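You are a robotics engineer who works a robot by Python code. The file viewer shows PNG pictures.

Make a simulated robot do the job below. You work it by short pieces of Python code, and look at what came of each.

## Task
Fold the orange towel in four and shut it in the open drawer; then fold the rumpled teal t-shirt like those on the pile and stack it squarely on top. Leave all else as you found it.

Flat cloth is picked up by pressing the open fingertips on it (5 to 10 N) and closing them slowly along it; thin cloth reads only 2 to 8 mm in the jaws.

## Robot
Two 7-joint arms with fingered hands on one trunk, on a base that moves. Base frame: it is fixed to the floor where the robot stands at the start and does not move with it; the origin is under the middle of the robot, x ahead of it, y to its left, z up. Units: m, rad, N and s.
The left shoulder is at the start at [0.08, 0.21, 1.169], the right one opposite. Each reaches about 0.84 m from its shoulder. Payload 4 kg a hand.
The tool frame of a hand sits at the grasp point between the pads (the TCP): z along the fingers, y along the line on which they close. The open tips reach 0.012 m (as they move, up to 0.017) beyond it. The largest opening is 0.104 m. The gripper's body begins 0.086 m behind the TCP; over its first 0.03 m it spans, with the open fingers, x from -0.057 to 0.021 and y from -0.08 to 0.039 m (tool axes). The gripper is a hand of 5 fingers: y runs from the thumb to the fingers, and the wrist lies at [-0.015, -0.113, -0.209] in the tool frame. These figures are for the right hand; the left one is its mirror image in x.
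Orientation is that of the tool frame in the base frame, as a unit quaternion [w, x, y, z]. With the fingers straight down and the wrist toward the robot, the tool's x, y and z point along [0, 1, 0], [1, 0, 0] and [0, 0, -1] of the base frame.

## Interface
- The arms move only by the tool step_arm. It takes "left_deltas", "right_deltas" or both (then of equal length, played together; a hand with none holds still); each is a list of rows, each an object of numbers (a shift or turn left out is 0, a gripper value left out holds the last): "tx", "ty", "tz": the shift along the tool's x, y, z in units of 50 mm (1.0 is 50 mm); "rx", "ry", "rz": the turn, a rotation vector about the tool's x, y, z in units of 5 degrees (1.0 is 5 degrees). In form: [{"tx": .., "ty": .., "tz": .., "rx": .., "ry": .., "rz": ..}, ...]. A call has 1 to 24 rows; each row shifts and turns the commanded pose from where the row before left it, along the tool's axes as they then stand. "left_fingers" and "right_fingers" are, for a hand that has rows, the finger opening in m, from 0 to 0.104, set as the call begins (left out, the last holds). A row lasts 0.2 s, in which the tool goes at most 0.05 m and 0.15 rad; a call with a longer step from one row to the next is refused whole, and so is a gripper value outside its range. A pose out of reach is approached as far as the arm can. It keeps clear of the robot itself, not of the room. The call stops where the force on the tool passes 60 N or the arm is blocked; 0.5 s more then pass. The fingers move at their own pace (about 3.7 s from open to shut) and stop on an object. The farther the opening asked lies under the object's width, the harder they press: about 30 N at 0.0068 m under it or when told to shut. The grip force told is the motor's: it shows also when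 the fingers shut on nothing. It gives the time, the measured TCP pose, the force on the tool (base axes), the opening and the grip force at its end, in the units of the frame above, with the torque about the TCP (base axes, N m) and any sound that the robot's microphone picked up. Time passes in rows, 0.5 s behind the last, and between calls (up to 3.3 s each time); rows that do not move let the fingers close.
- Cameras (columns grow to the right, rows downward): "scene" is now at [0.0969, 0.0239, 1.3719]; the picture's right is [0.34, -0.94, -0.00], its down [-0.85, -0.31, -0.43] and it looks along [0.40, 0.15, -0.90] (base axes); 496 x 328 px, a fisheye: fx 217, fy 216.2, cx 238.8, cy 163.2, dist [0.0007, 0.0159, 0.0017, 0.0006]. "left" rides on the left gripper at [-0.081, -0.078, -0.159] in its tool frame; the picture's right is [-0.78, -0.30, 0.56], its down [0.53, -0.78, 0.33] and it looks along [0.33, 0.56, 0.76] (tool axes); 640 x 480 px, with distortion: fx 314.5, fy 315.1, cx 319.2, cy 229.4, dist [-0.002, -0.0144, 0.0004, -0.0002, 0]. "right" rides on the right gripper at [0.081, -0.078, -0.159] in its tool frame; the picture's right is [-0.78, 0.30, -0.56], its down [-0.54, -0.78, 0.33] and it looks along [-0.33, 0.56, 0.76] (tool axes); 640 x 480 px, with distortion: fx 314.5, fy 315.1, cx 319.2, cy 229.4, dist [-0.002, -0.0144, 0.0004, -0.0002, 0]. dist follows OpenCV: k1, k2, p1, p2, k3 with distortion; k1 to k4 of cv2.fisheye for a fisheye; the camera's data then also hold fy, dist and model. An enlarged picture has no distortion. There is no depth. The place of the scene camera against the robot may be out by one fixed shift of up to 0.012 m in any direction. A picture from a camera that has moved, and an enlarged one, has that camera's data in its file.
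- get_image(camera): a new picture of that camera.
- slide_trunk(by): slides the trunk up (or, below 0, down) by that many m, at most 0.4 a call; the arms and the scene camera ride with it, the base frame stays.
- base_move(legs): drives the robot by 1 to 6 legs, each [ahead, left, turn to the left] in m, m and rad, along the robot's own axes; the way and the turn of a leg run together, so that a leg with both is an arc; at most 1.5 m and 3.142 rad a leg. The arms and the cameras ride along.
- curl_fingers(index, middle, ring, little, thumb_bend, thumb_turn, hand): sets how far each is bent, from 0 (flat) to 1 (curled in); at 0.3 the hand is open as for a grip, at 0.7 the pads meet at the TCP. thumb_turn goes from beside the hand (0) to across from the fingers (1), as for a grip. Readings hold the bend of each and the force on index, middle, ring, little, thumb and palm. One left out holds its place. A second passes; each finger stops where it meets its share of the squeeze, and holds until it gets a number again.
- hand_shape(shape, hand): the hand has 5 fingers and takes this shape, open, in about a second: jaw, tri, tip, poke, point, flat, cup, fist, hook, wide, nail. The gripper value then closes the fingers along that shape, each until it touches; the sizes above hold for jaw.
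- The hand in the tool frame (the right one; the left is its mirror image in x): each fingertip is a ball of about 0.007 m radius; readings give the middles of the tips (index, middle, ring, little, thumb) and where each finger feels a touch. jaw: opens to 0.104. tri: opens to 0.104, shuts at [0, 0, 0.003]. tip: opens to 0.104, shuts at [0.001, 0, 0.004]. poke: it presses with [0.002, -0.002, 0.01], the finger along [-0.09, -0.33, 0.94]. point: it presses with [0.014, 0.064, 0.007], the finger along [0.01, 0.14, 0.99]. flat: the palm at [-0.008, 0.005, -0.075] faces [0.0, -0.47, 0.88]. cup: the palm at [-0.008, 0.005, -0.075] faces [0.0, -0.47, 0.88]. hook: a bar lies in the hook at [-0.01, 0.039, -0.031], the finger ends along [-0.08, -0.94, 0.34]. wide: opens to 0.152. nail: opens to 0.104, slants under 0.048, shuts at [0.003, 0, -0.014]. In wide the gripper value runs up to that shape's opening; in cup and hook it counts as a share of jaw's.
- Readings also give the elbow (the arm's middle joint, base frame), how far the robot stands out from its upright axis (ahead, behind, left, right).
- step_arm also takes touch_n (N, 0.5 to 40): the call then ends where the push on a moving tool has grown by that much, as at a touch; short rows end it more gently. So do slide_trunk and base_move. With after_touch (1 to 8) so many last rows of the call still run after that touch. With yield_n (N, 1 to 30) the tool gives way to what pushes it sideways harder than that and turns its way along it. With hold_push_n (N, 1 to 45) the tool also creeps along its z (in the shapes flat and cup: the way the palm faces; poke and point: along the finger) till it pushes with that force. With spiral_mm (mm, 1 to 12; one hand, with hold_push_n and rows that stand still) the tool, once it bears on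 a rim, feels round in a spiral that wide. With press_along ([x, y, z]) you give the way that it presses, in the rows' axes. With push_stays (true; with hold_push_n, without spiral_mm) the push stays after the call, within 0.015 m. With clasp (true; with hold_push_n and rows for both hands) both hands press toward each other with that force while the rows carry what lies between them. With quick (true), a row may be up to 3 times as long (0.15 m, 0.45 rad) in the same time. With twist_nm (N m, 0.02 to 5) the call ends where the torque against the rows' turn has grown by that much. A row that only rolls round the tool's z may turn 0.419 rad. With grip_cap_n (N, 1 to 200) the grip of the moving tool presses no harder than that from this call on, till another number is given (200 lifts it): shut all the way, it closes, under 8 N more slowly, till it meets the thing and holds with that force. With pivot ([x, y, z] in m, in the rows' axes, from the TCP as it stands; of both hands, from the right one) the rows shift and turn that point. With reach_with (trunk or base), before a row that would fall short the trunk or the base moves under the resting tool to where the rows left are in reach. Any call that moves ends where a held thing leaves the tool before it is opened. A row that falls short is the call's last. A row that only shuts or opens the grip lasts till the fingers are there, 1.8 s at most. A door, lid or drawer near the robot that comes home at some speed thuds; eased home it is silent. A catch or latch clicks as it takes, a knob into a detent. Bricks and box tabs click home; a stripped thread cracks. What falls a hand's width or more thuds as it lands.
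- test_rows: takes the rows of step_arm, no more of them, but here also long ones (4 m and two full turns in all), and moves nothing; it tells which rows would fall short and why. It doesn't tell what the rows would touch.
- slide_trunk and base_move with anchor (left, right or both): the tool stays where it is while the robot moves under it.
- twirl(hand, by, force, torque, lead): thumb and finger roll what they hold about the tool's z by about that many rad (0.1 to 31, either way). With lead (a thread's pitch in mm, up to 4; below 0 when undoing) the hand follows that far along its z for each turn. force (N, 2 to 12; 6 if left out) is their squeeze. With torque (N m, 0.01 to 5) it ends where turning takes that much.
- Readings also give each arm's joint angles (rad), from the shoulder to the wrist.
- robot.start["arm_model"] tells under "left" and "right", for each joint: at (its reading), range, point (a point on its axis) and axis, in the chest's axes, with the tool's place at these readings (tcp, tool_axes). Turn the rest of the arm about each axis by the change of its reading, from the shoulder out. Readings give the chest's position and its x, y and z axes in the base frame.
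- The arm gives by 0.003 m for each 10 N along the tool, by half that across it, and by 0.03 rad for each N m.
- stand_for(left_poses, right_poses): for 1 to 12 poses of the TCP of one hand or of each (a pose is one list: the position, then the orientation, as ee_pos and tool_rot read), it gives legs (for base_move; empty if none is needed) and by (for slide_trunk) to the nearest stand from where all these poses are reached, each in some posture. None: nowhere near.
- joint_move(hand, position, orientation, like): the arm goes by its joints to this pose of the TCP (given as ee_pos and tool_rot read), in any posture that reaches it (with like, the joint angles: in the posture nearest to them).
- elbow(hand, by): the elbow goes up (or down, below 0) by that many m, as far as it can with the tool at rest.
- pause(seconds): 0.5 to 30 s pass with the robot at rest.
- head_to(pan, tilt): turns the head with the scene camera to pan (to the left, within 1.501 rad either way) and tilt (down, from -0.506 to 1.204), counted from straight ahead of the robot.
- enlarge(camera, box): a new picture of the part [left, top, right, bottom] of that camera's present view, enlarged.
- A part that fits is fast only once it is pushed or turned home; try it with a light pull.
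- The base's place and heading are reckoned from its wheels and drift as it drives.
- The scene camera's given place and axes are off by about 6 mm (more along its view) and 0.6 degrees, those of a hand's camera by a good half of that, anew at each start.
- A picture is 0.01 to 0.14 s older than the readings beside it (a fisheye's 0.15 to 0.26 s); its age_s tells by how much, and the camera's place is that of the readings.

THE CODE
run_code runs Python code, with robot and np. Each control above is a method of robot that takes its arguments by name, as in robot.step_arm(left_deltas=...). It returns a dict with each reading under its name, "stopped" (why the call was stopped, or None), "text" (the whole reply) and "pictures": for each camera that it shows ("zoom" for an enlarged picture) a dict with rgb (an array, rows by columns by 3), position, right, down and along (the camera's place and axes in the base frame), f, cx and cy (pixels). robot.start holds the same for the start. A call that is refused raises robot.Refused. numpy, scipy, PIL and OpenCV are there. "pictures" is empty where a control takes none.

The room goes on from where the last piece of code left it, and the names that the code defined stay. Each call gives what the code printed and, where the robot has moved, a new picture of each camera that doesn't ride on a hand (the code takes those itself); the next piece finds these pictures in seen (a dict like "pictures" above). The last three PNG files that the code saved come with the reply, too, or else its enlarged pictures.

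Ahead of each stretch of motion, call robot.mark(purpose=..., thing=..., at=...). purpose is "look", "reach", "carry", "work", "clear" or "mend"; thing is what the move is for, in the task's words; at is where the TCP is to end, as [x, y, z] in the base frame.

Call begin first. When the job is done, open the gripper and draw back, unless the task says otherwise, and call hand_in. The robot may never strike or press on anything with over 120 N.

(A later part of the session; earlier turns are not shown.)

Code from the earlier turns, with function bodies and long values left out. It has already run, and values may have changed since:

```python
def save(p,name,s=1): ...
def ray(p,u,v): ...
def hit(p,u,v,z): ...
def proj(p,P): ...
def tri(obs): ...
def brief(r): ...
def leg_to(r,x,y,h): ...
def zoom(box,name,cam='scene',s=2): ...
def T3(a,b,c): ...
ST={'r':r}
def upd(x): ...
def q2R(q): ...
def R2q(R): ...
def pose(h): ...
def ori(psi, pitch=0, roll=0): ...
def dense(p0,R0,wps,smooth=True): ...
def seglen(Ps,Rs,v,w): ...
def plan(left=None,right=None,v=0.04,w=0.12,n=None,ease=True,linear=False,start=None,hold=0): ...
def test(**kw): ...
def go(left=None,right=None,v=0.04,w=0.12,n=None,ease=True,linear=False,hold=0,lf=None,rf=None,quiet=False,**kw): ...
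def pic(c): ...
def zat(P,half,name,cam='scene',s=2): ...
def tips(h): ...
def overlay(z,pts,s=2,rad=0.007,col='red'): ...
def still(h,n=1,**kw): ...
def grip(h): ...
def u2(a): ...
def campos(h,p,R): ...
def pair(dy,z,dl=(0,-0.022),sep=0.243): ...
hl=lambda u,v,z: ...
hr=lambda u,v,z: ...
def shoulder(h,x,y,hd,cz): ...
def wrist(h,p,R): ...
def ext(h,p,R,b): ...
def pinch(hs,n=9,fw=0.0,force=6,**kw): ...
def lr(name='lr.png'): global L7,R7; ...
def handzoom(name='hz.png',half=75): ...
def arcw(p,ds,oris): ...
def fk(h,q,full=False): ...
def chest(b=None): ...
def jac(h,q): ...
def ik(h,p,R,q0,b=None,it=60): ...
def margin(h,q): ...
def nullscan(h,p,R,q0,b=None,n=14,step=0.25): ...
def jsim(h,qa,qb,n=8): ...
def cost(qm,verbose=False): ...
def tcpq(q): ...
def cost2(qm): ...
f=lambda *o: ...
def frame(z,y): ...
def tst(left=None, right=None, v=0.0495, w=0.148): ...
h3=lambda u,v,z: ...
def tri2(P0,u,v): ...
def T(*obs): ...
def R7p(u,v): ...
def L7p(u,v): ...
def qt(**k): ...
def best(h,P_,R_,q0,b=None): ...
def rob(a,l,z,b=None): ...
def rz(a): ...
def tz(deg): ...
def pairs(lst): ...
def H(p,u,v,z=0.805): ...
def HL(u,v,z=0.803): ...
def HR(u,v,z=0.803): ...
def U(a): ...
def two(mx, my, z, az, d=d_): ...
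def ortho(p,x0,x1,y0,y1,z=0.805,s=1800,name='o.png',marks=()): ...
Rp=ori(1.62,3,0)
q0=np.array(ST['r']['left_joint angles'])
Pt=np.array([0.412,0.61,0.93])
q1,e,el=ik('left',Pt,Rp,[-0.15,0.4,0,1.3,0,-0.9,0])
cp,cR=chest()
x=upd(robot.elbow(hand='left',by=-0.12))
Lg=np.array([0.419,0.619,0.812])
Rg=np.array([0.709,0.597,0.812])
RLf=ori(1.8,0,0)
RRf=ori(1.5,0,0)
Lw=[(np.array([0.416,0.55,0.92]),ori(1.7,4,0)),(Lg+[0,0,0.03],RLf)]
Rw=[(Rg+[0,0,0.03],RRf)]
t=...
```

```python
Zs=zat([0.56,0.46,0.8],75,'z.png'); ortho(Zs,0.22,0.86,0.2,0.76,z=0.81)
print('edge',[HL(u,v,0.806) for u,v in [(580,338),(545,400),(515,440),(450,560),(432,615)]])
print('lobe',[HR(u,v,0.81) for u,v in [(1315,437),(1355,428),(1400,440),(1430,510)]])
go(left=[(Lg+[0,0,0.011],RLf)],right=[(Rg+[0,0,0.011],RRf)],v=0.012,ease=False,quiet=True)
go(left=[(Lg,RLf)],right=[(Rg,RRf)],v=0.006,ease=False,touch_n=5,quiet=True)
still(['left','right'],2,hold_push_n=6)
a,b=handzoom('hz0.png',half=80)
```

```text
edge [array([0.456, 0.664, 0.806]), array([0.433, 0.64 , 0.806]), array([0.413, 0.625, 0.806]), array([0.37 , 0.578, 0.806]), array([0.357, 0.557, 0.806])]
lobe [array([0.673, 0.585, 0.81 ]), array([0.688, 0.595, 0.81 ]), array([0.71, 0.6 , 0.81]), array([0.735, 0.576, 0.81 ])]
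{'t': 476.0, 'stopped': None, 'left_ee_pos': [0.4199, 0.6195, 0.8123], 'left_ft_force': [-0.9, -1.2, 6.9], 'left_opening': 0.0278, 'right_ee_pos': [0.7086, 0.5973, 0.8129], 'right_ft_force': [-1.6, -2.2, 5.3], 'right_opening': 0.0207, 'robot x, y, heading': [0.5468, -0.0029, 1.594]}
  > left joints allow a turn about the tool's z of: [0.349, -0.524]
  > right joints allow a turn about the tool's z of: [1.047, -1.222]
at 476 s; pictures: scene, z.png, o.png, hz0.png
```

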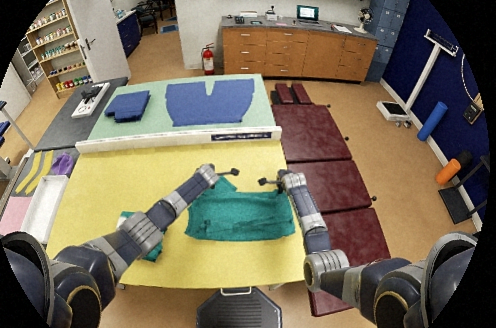

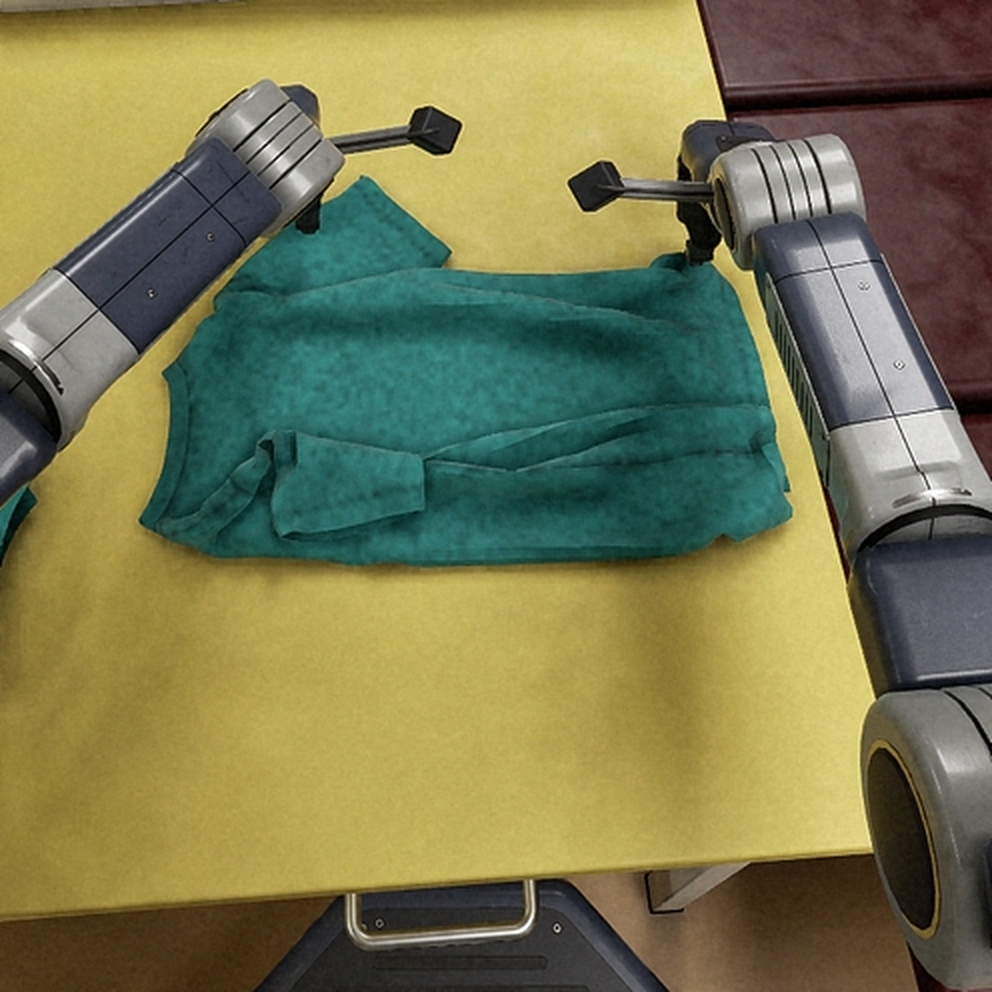

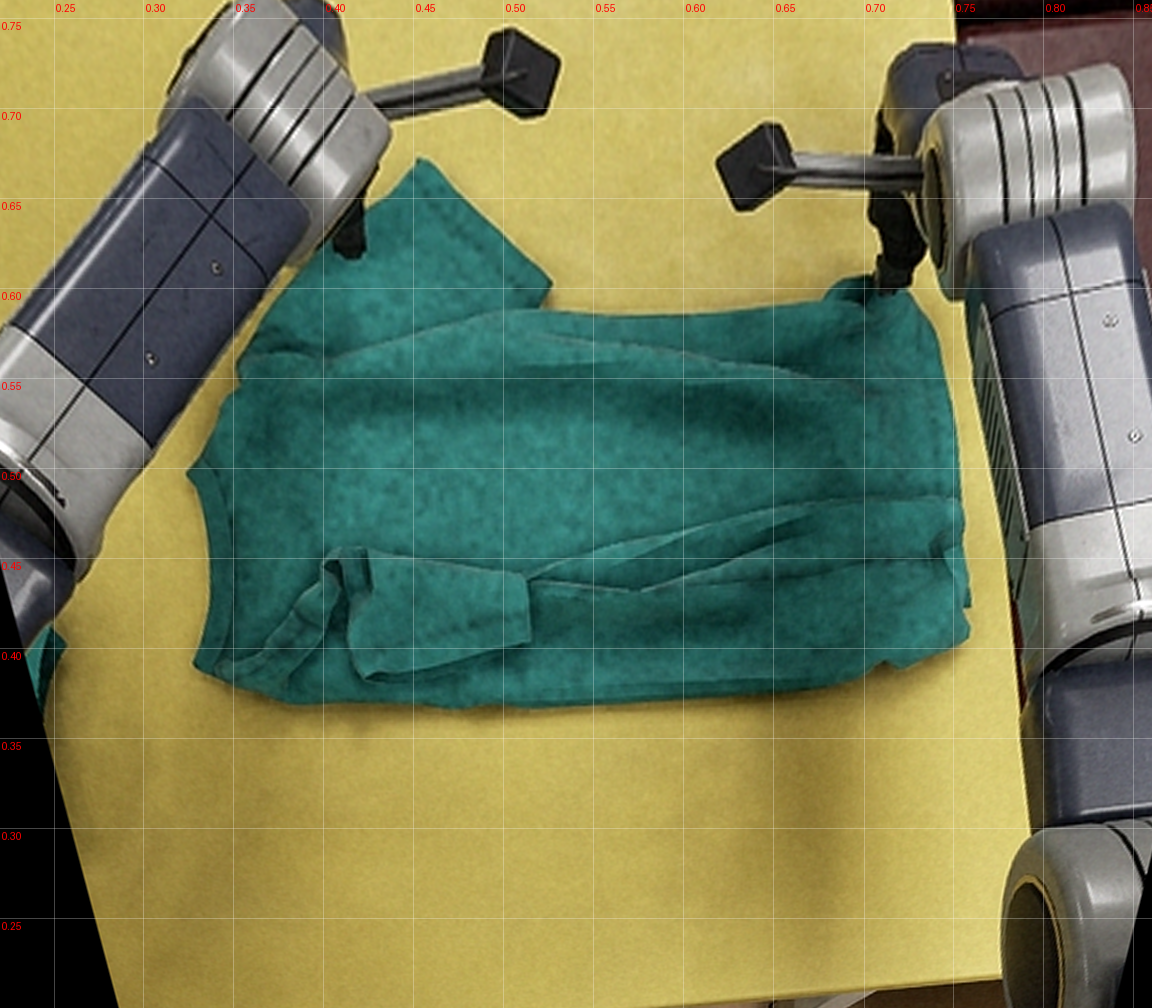

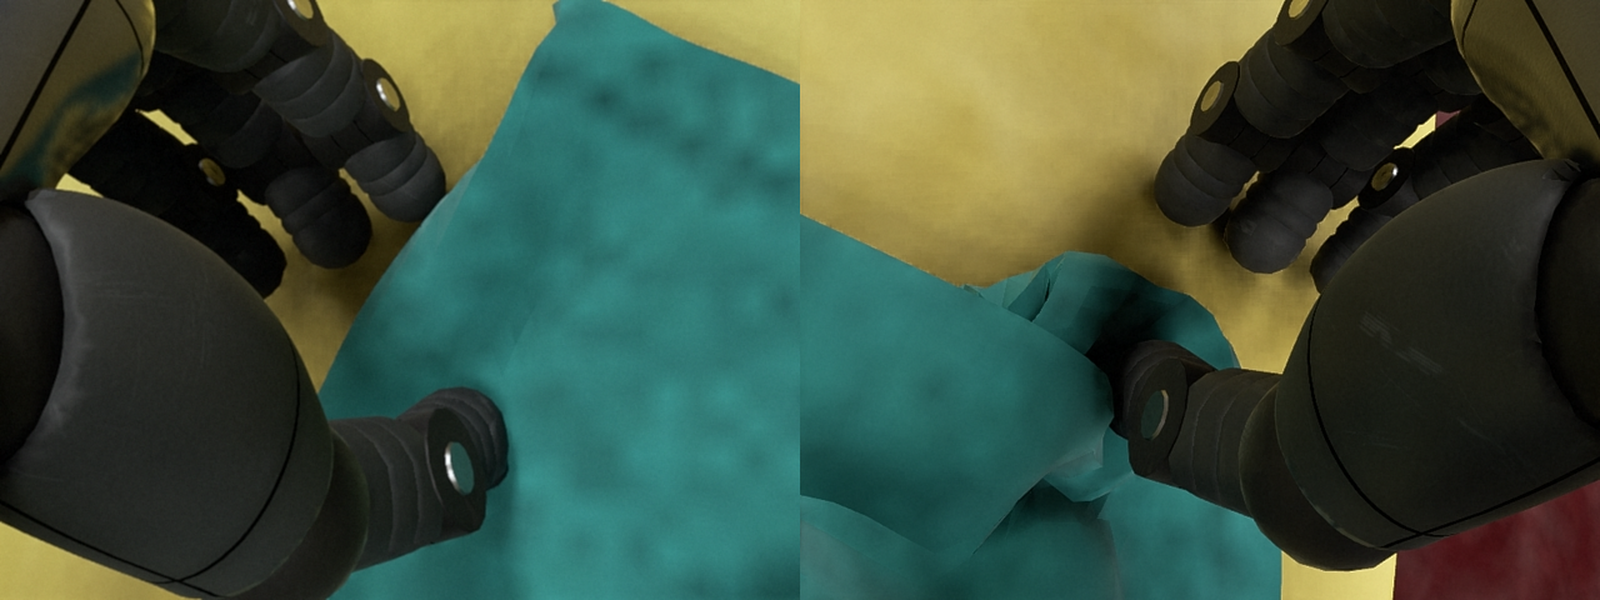

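```python
still(['left','right'],1,left_fingers=0,right_fingers=0,hold_push_n=6)
robot.mark(purpose='work',thing='teal t-shirt (fold far side over the back)',at=[0.42,0.45,0.85])
go(left=[(np.array([0.419,0.616,0.835]),ori(1.79,4,0)),(np.array([0.419,0.603,0.865]),ori(1.76,10,0))],
   right=[(np.array([0.711,0.596,0.833]),ori(1.51,4,0)),(np.array([0.714,0.588,0.856]),ori(1.53,10,0))],v=0.012,ease=False)
lr(); Zs=zat([0.56,0.48,0.8],75,'z.png'); a,b=handzoom(half=100)
```

```text
{'t': 478.5, 'stopped': None, 'left_ee_pos': [0.4201, 0.6191, 0.8115], 'left_ft_force': [-0.4, -0.7, 5.0], 'left_opening': 0.0, 'right_ee_pos': [0.7085, 0.5974, 0.813], 'right_ft_force': [-2.0, -2.0, 5.5], 'right_opening': 0.0, 'robot x, y, heading': [0.5468, -0.0029, 1.594]}
  > left joints allow a turn about the tool's z of: [0.349, -0.524]
  > right joints allow a turn about the tool's z of: [1.047, -1.222]
{'t': 480.5, 'stopped': None, 'left_ee_pos': [0.4178, 0.6033, 0.8622], 'left_ft_force': [-0.2, -1.1, -1.5], 'left_opening': 0.0, 'right_ee_pos': [0.7139, 0.5876, 0.8532], 'right_ft_force': [-0.9, -0.3, 1.9], 'right_opening': 0.0, 'robot x, y, heading': [0.5468, -0.0029, 1.594]}
  > left joints allow a turn about the tool's z of: [0.698, -1.222]
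  > right joints allow a turn about the tool's z of: [1.745, -1.92]
left err [-0.0012  0.0003 -0.0028] roterr 0.4 rows 5
right err [-0.0001 -0.0004 -0.0028] roterr 0.2 rows 5
at 481 s; pictures: scene, lr.png, z.png, hz.png
```

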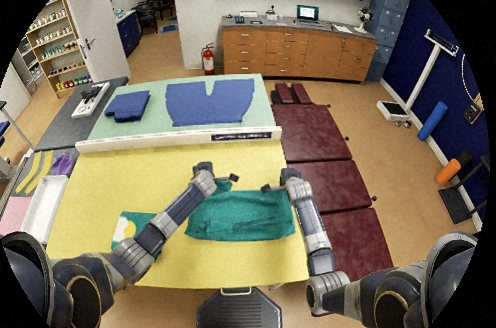

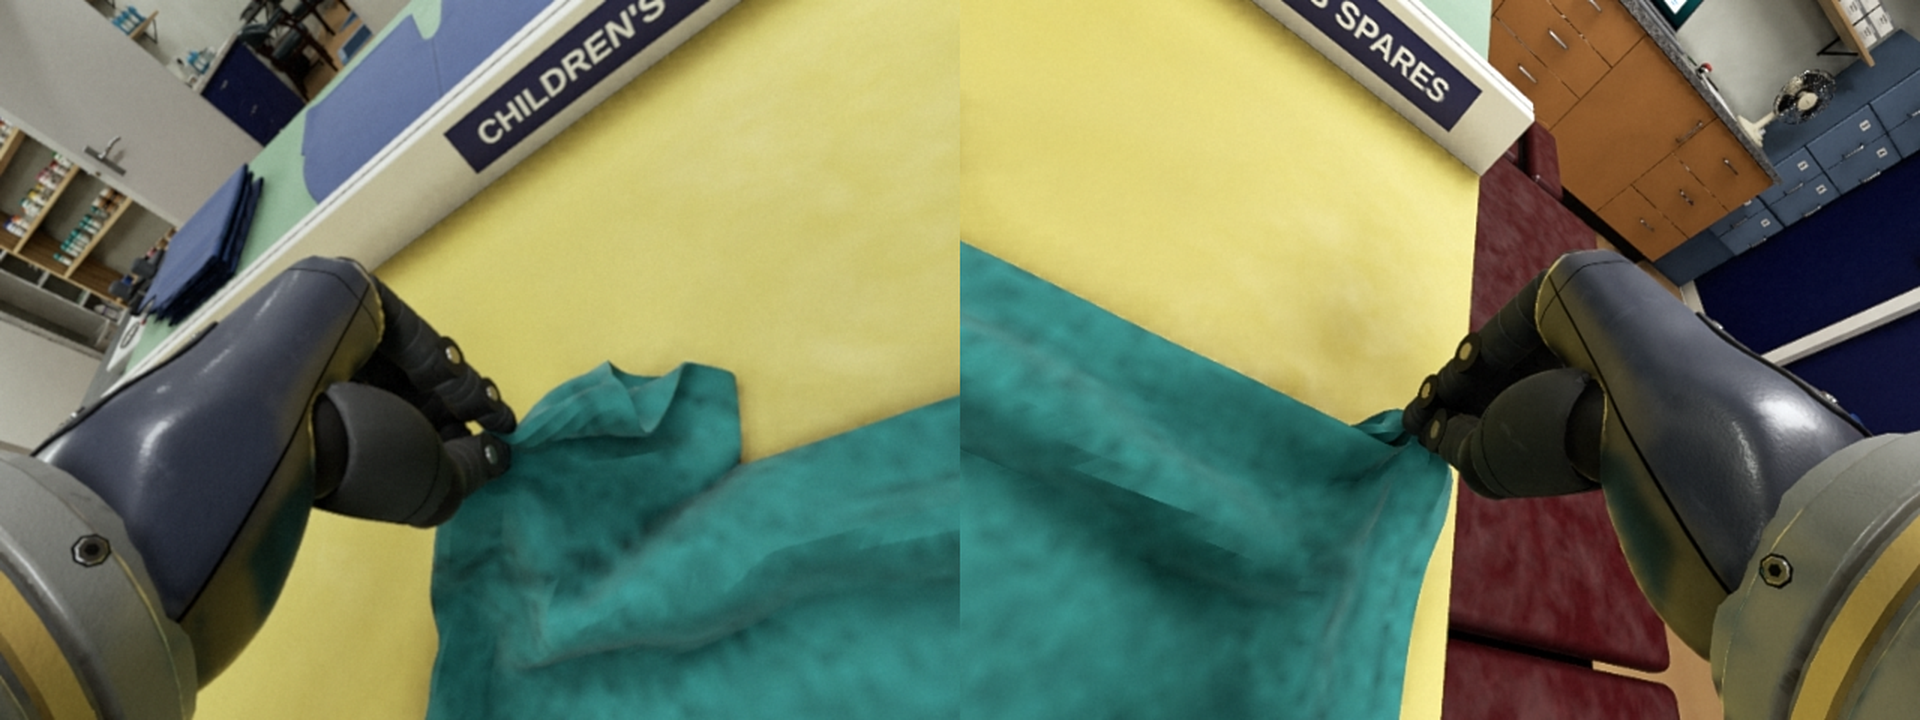

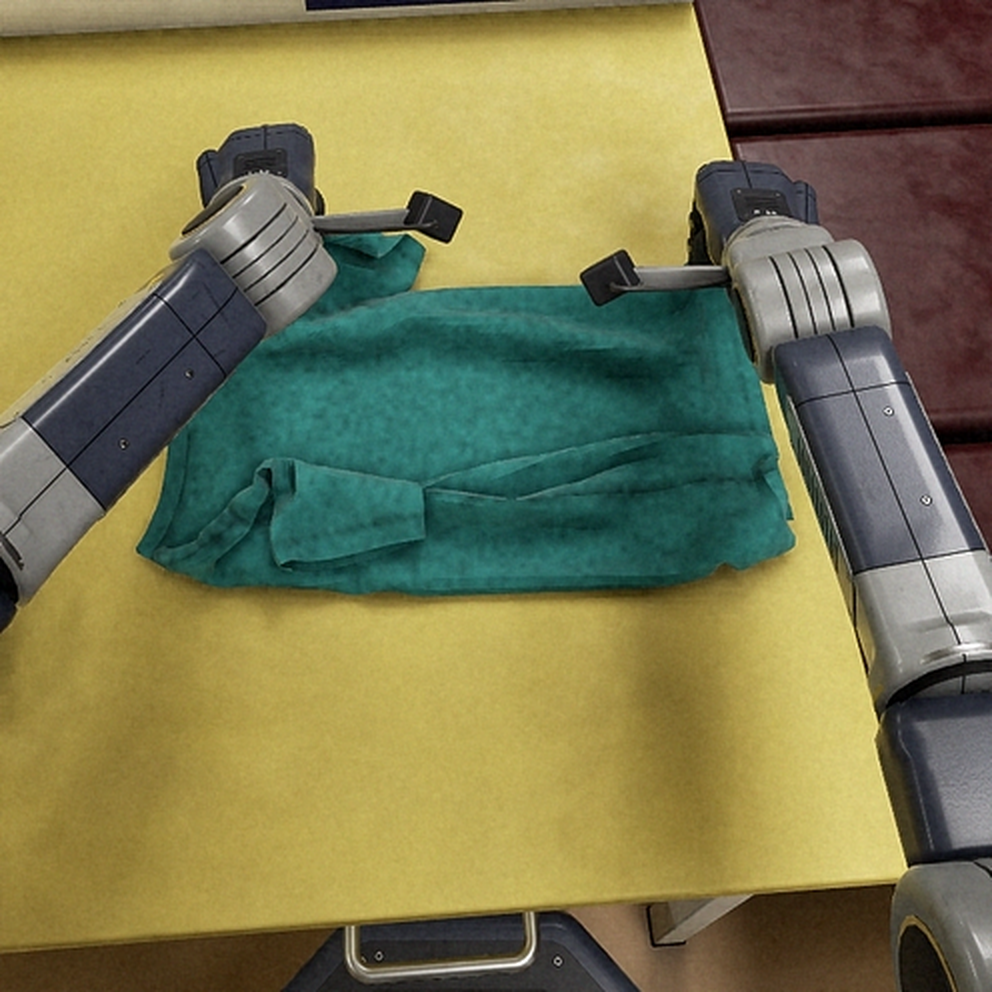

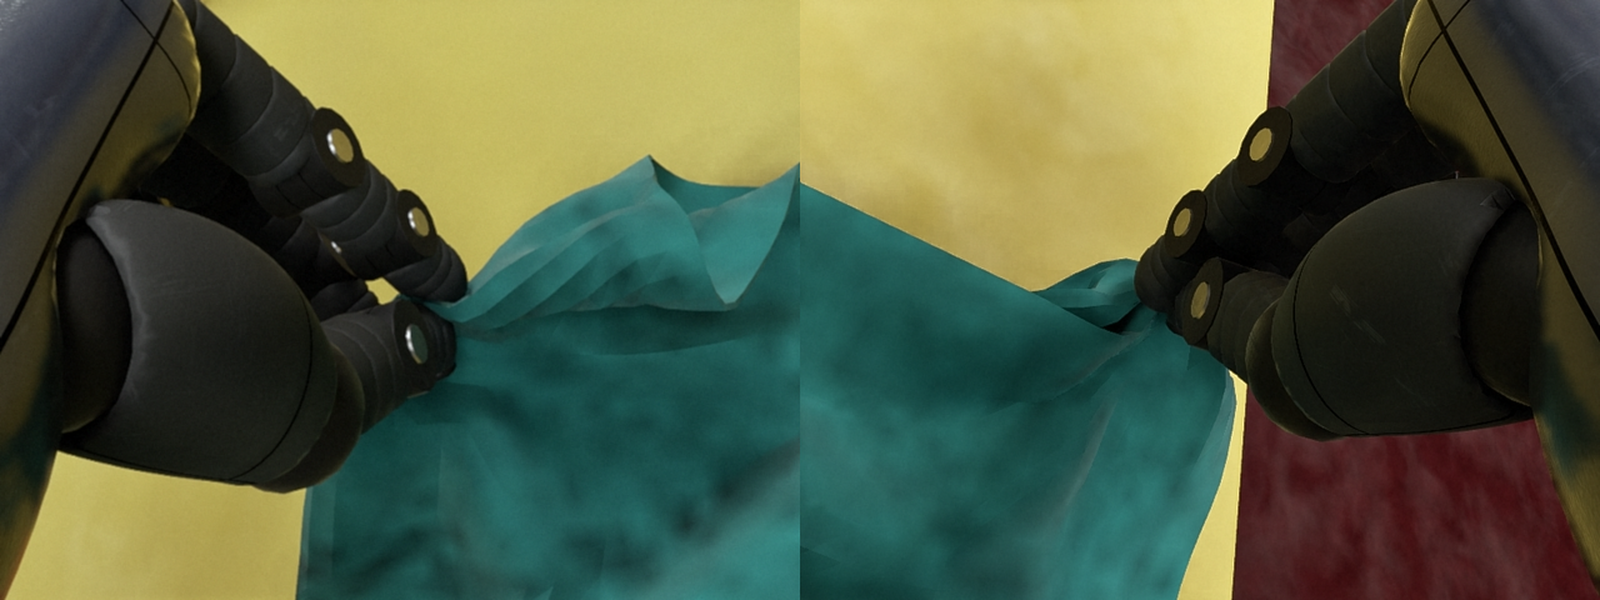

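```python
Lw=[(np.array([0.418,0.575,0.89]),ori(1.7,16,0)),(np.array([0.417,0.54,0.90]),ori(1.62,22,0)),(np.array([0.417,0.505,0.893]),ori(1.55,27,0))]
Rw=[(np.array([0.716,0.575,0.872]),ori(1.54,16,0)),(np.array([0.718,0.555,0.88]),ori(1.56,22,0)),(np.array([0.72,0.53,0.876]),ori(1.58,27,0))]
t=test(left=Lw+[(np.array([0.418,0.455,0.845]),ori(1.48,33,0))],right=Rw+[(np.array([0.72,0.49,0.838]),ori(1.6,33,0))],v=0.014,ease=False)
if 'every row is in reach' in t['text']:
    go(left=Lw,right=Rw,v=0.014,ease=False)
    lr(); Zs=zat([0.56,0.48,0.8],75,'z.png')
    print(ST['r']['left_joint angles'],ST['r']['right_joint angles'])
```

```text
13 rows: every row is in reach
left fingertips at the last pose, as now bent (base frame): [[0.425, 0.459, 0.844], [0.406, 0.457, 0.841], [0.39, 0.457, 0.845], [0.375, 0.453, 0.856], [0.418, 0.449, 0.839]]
right fingertips at the last pose, as now bent (base frame): [[0.713, 0.491, 0.835], [0.732, 0.496, 0.834], [0.747, 0.49, 0.838], [0.764, 0.485, 0.848], [0.722, 0.489, 0.836]]
{'t': 483.6, 'stopped': None, 'left_ee_pos': [0.4168, 0.5044, 0.8932], 'left_ft_force': [1.0, 0.9, -0.7], 'left_opening': 0.0, 'right_ee_pos': [0.7207, 0.5299, 0.8755], 'right_ft_force': [0.4, -0.4, -0.3], 'right_opening': 0.0, 'robot x, y, heading': [0.5468, -0.0029, 1.594]}
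  > left joints allow a turn about the tool's z of: [0.0, -0.698]
  > right joints allow a turn about the tool's z of: [0.0, 0.0]
left err [-0.0002 -0.0006  0.0002] roterr 0.3 rows 8
right err [ 0.0007 -0.0001 -0.0005] roterr 0.3 rows 8
[0.593, -0.176, -0.714, 1.443, -0.534, -0.209, 0.449] [-0.021, -0.086, -0.026, 1.356, -0.358, -0.166, 0.382]
at 484 s; pictures: scene, lr.png, z.png
```

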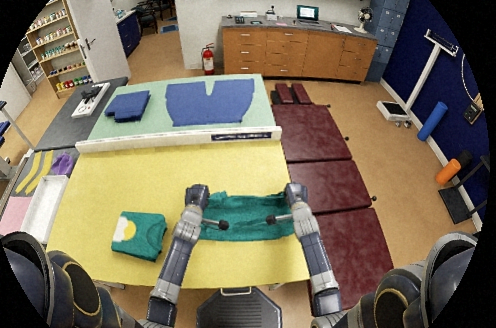

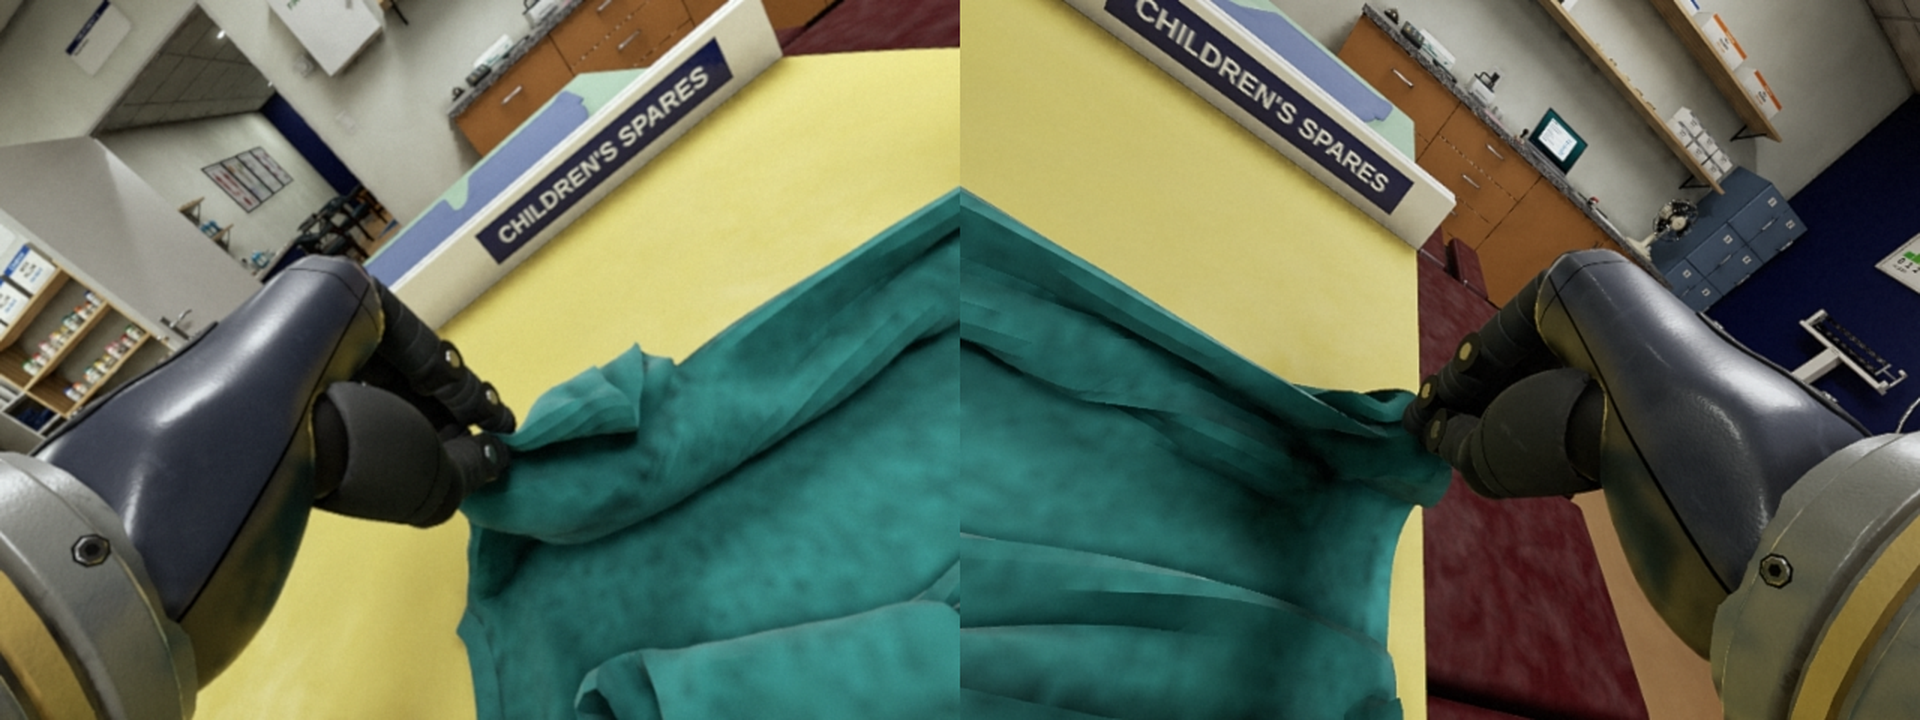

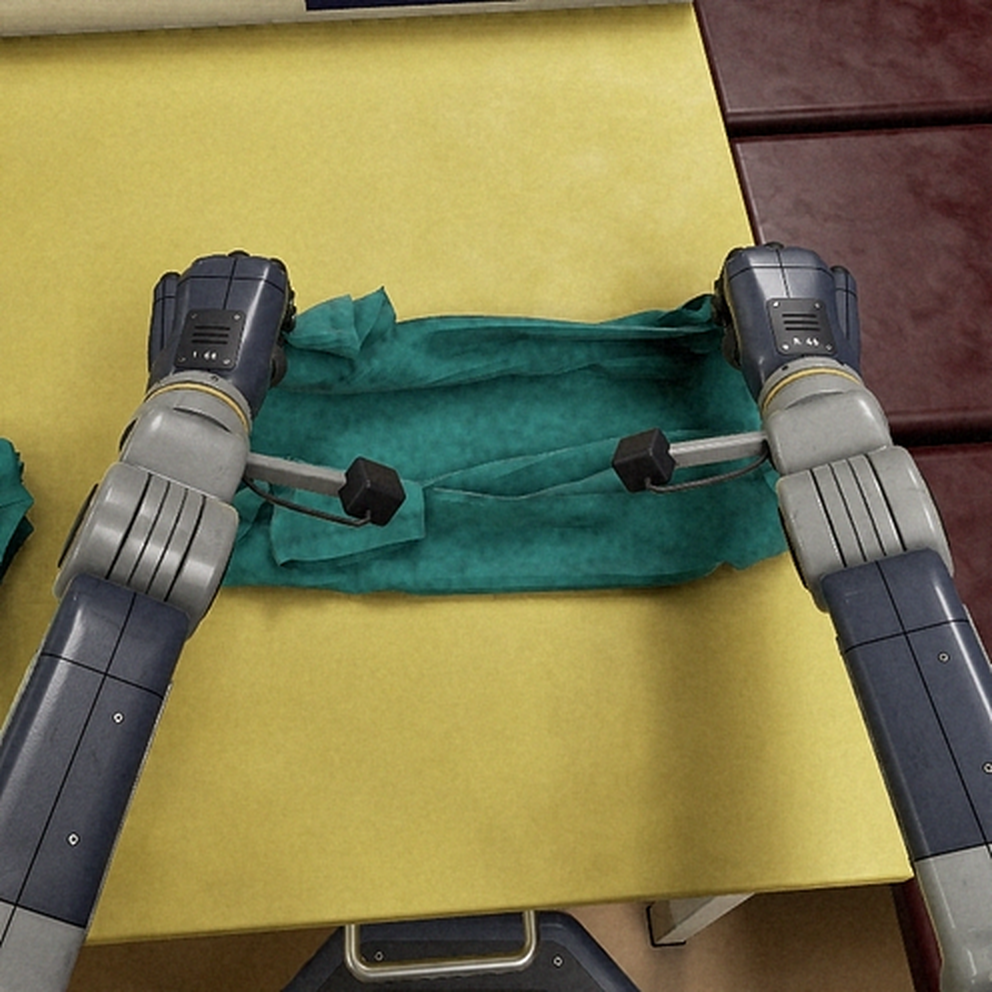

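```python
Lw=[(np.array([0.416,0.48,0.88]),ori(1.52,30,0)),(np.array([0.415,0.458,0.86]),ori(1.5,32,0))]
Rw=[(np.array([0.722,0.513,0.868]),ori(1.59,30,0)),(np.array([0.723,0.498,0.853]),ori(1.6,32,0))]
t=test(left=Lw,right=Rw,v=0.014,ease=False)
if 'every row is in reach' in t['text']:
    go(left=Lw,right=Rw,v=0.014,ease=False)
    lr(); Zs=zat([0.56,0.48,0.8],75,'z.png'); ortho(Zs,0.22,0.86,0.2,0.76,z=0.815)
```

```text
5 rows: every row is in reach
left fingertips at the last pose, as now bent (base frame): [[0.423, 0.461, 0.858], [0.404, 0.46, 0.856], [0.388, 0.46, 0.86], [0.372, 0.456, 0.872], [0.414, 0.452, 0.854]]
right fingertips at the last pose, as now bent (base frame): [[0.716, 0.499, 0.851], [0.735, 0.504, 0.85], [0.75, 0.498, 0.853], [0.766, 0.493, 0.864], [0.725, 0.497, 0.852]]
{'t': 485.4, 'stopped': None, 'left_ee_pos': [0.4155, 0.4571, 0.8608], 'left_ft_force': [1.8, 0.2, -1.9], 'left_opening': 0.0, 'right_ee_pos': [0.7229, 0.4971, 0.8532], 'right_ft_force': [-1.6, -1.0, -2.4], 'right_opening': 0.0, 'robot x, y, heading': [0.5468, -0.0029, 1.594]}
  > left joints allow a turn about the tool's z of: [0.0, -1.571]
  > right joints allow a turn about the tool's z of: [0.0, 0.0]
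left err [ 0.0005 -0.0009  0.0008] roterr 0.4 rows 5
right err [-0.0001 -0.0009  0.0002] roterr 0.2 rows 5
at 486 s; pictures: scene, lr.png, z.png, o.png
```

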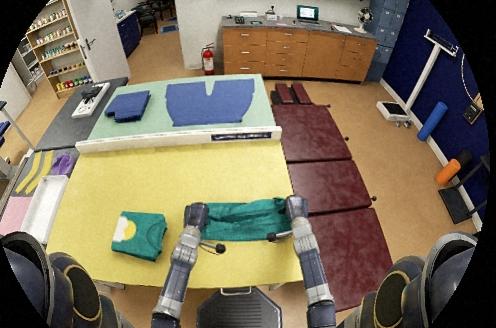

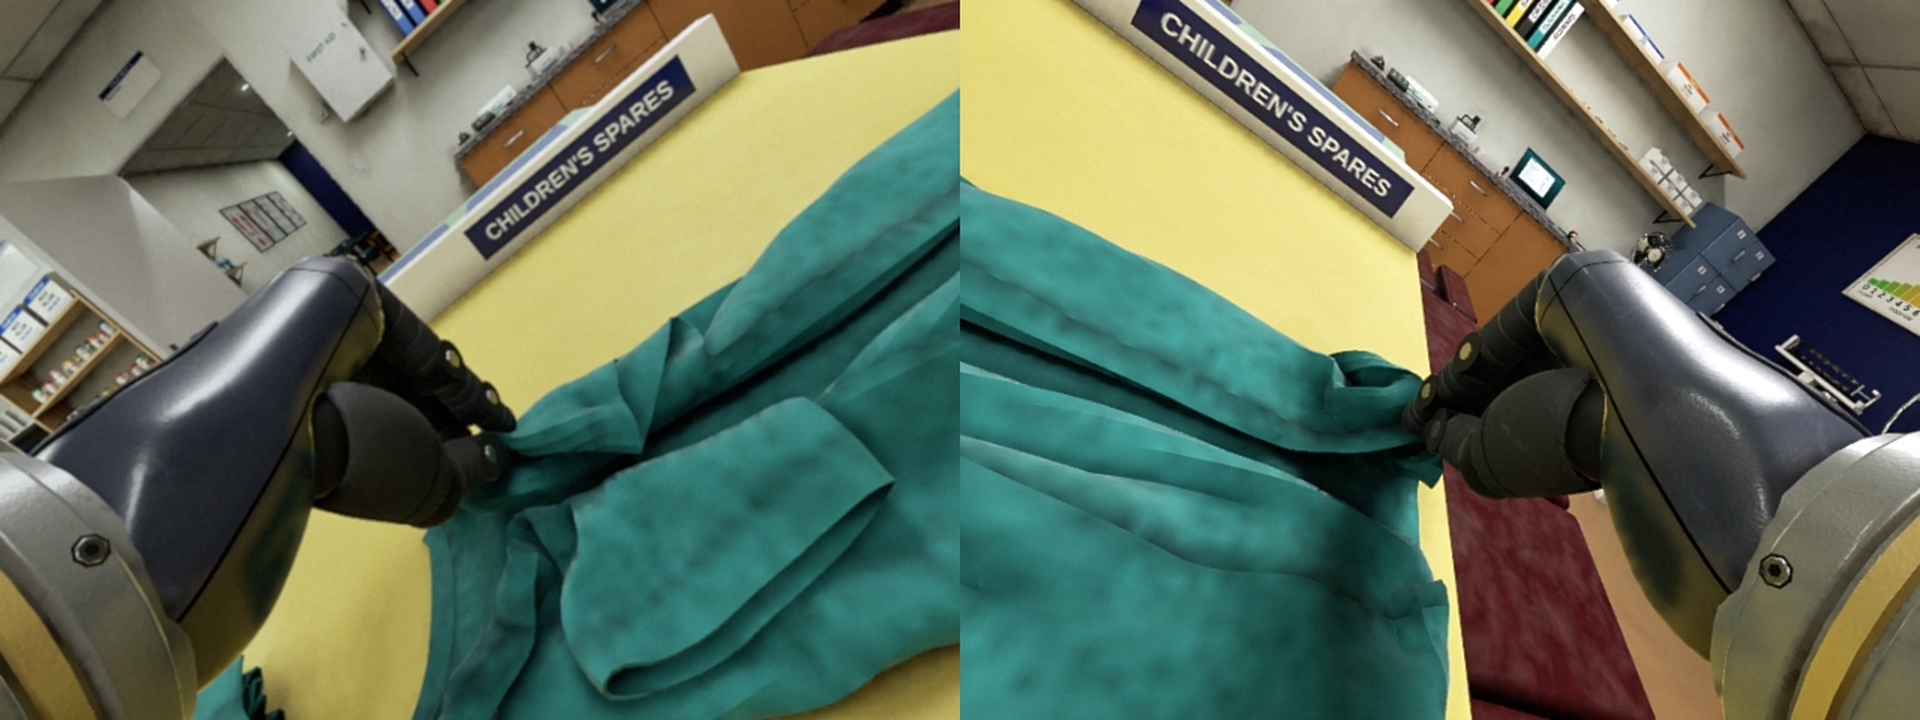

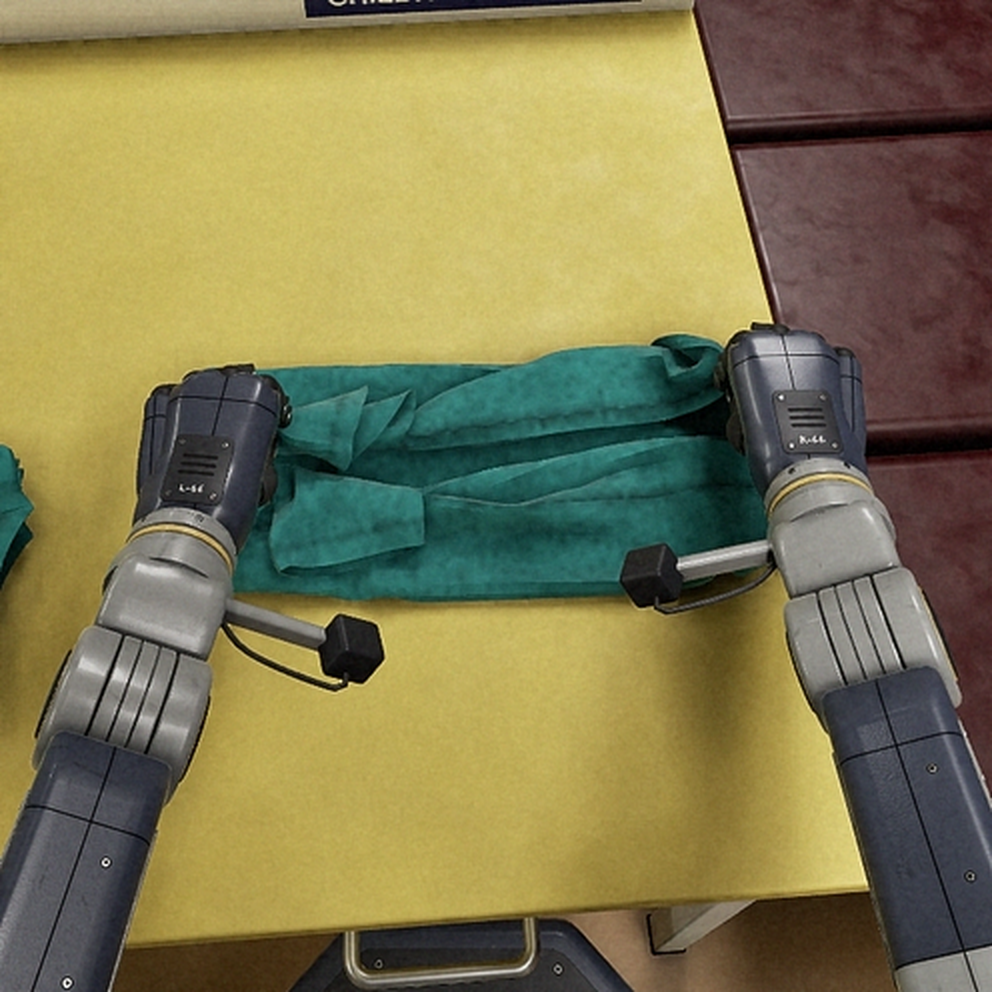

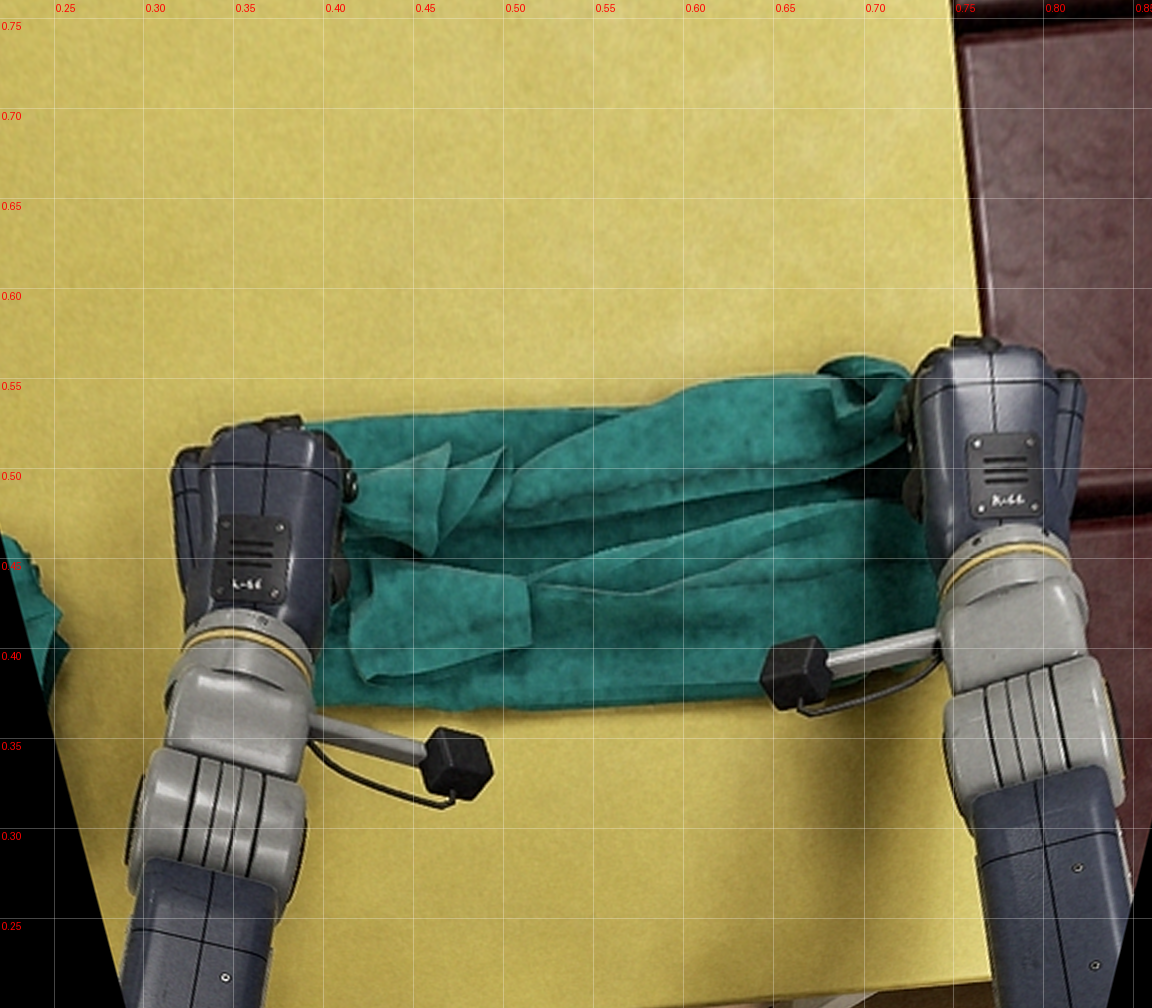

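```python
Lw=[(np.array([0.415,0.459,0.833]),ori(1.5,24,0))]
Rw=[(np.array([0.723,0.492,0.828]),ori(1.6,24,0))]
t=test(left=Lw,right=Rw,v=0.009,ease=False)
if 'every row is in reach' in t['text']:
    go(left=Lw,right=Rw,v=0.009,ease=False)
    Zs=zat([0.56,0.48,0.8],75,'z.png'); ortho(Zs,0.22,0.86,0.2,0.76,z=0.815); lr()
```

```text
4 rows: every row is in reach
left fingertips at the last pose, as now bent (base frame): [[0.422, 0.463, 0.83], [0.403, 0.461, 0.829], [0.387, 0.462, 0.833], [0.372, 0.46, 0.844], [0.413, 0.453, 0.827]]
right fingertips at the last pose, as now bent (base frame): [[0.716, 0.494, 0.825], [0.735, 0.499, 0.824], [0.75, 0.493, 0.828], [0.766, 0.49, 0.839], [0.725, 0.492, 0.827]]
{'t': 487.2, 'stopped': None, 'left_ee_pos': [0.4154, 0.4597, 0.8329], 'left_ft_force': [-0.4, -0.6, -0.8], 'left_opening': 0.0, 'right_ee_pos': [0.723, 0.4924, 0.8276], 'right_ft_force': [1.7, -1.2, -1.3], 'right_opening': 0.0, 'robot x, y, heading': [0.5468, -0.0029, 1.594]}
  > left joints allow a turn about the tool's z of: [0.0, 0.0]
  > right joints allow a turn about the tool's z of: [0.0, 0.0]
left err [ 0.0004  0.0007 -0.0001] roterr 0.3 rows 4
right err [ 0.      0.0004 -0.0004] roterr 0.1 rows 4
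at 487 s; pictures: scene, z.png, o.png, lr.png
```

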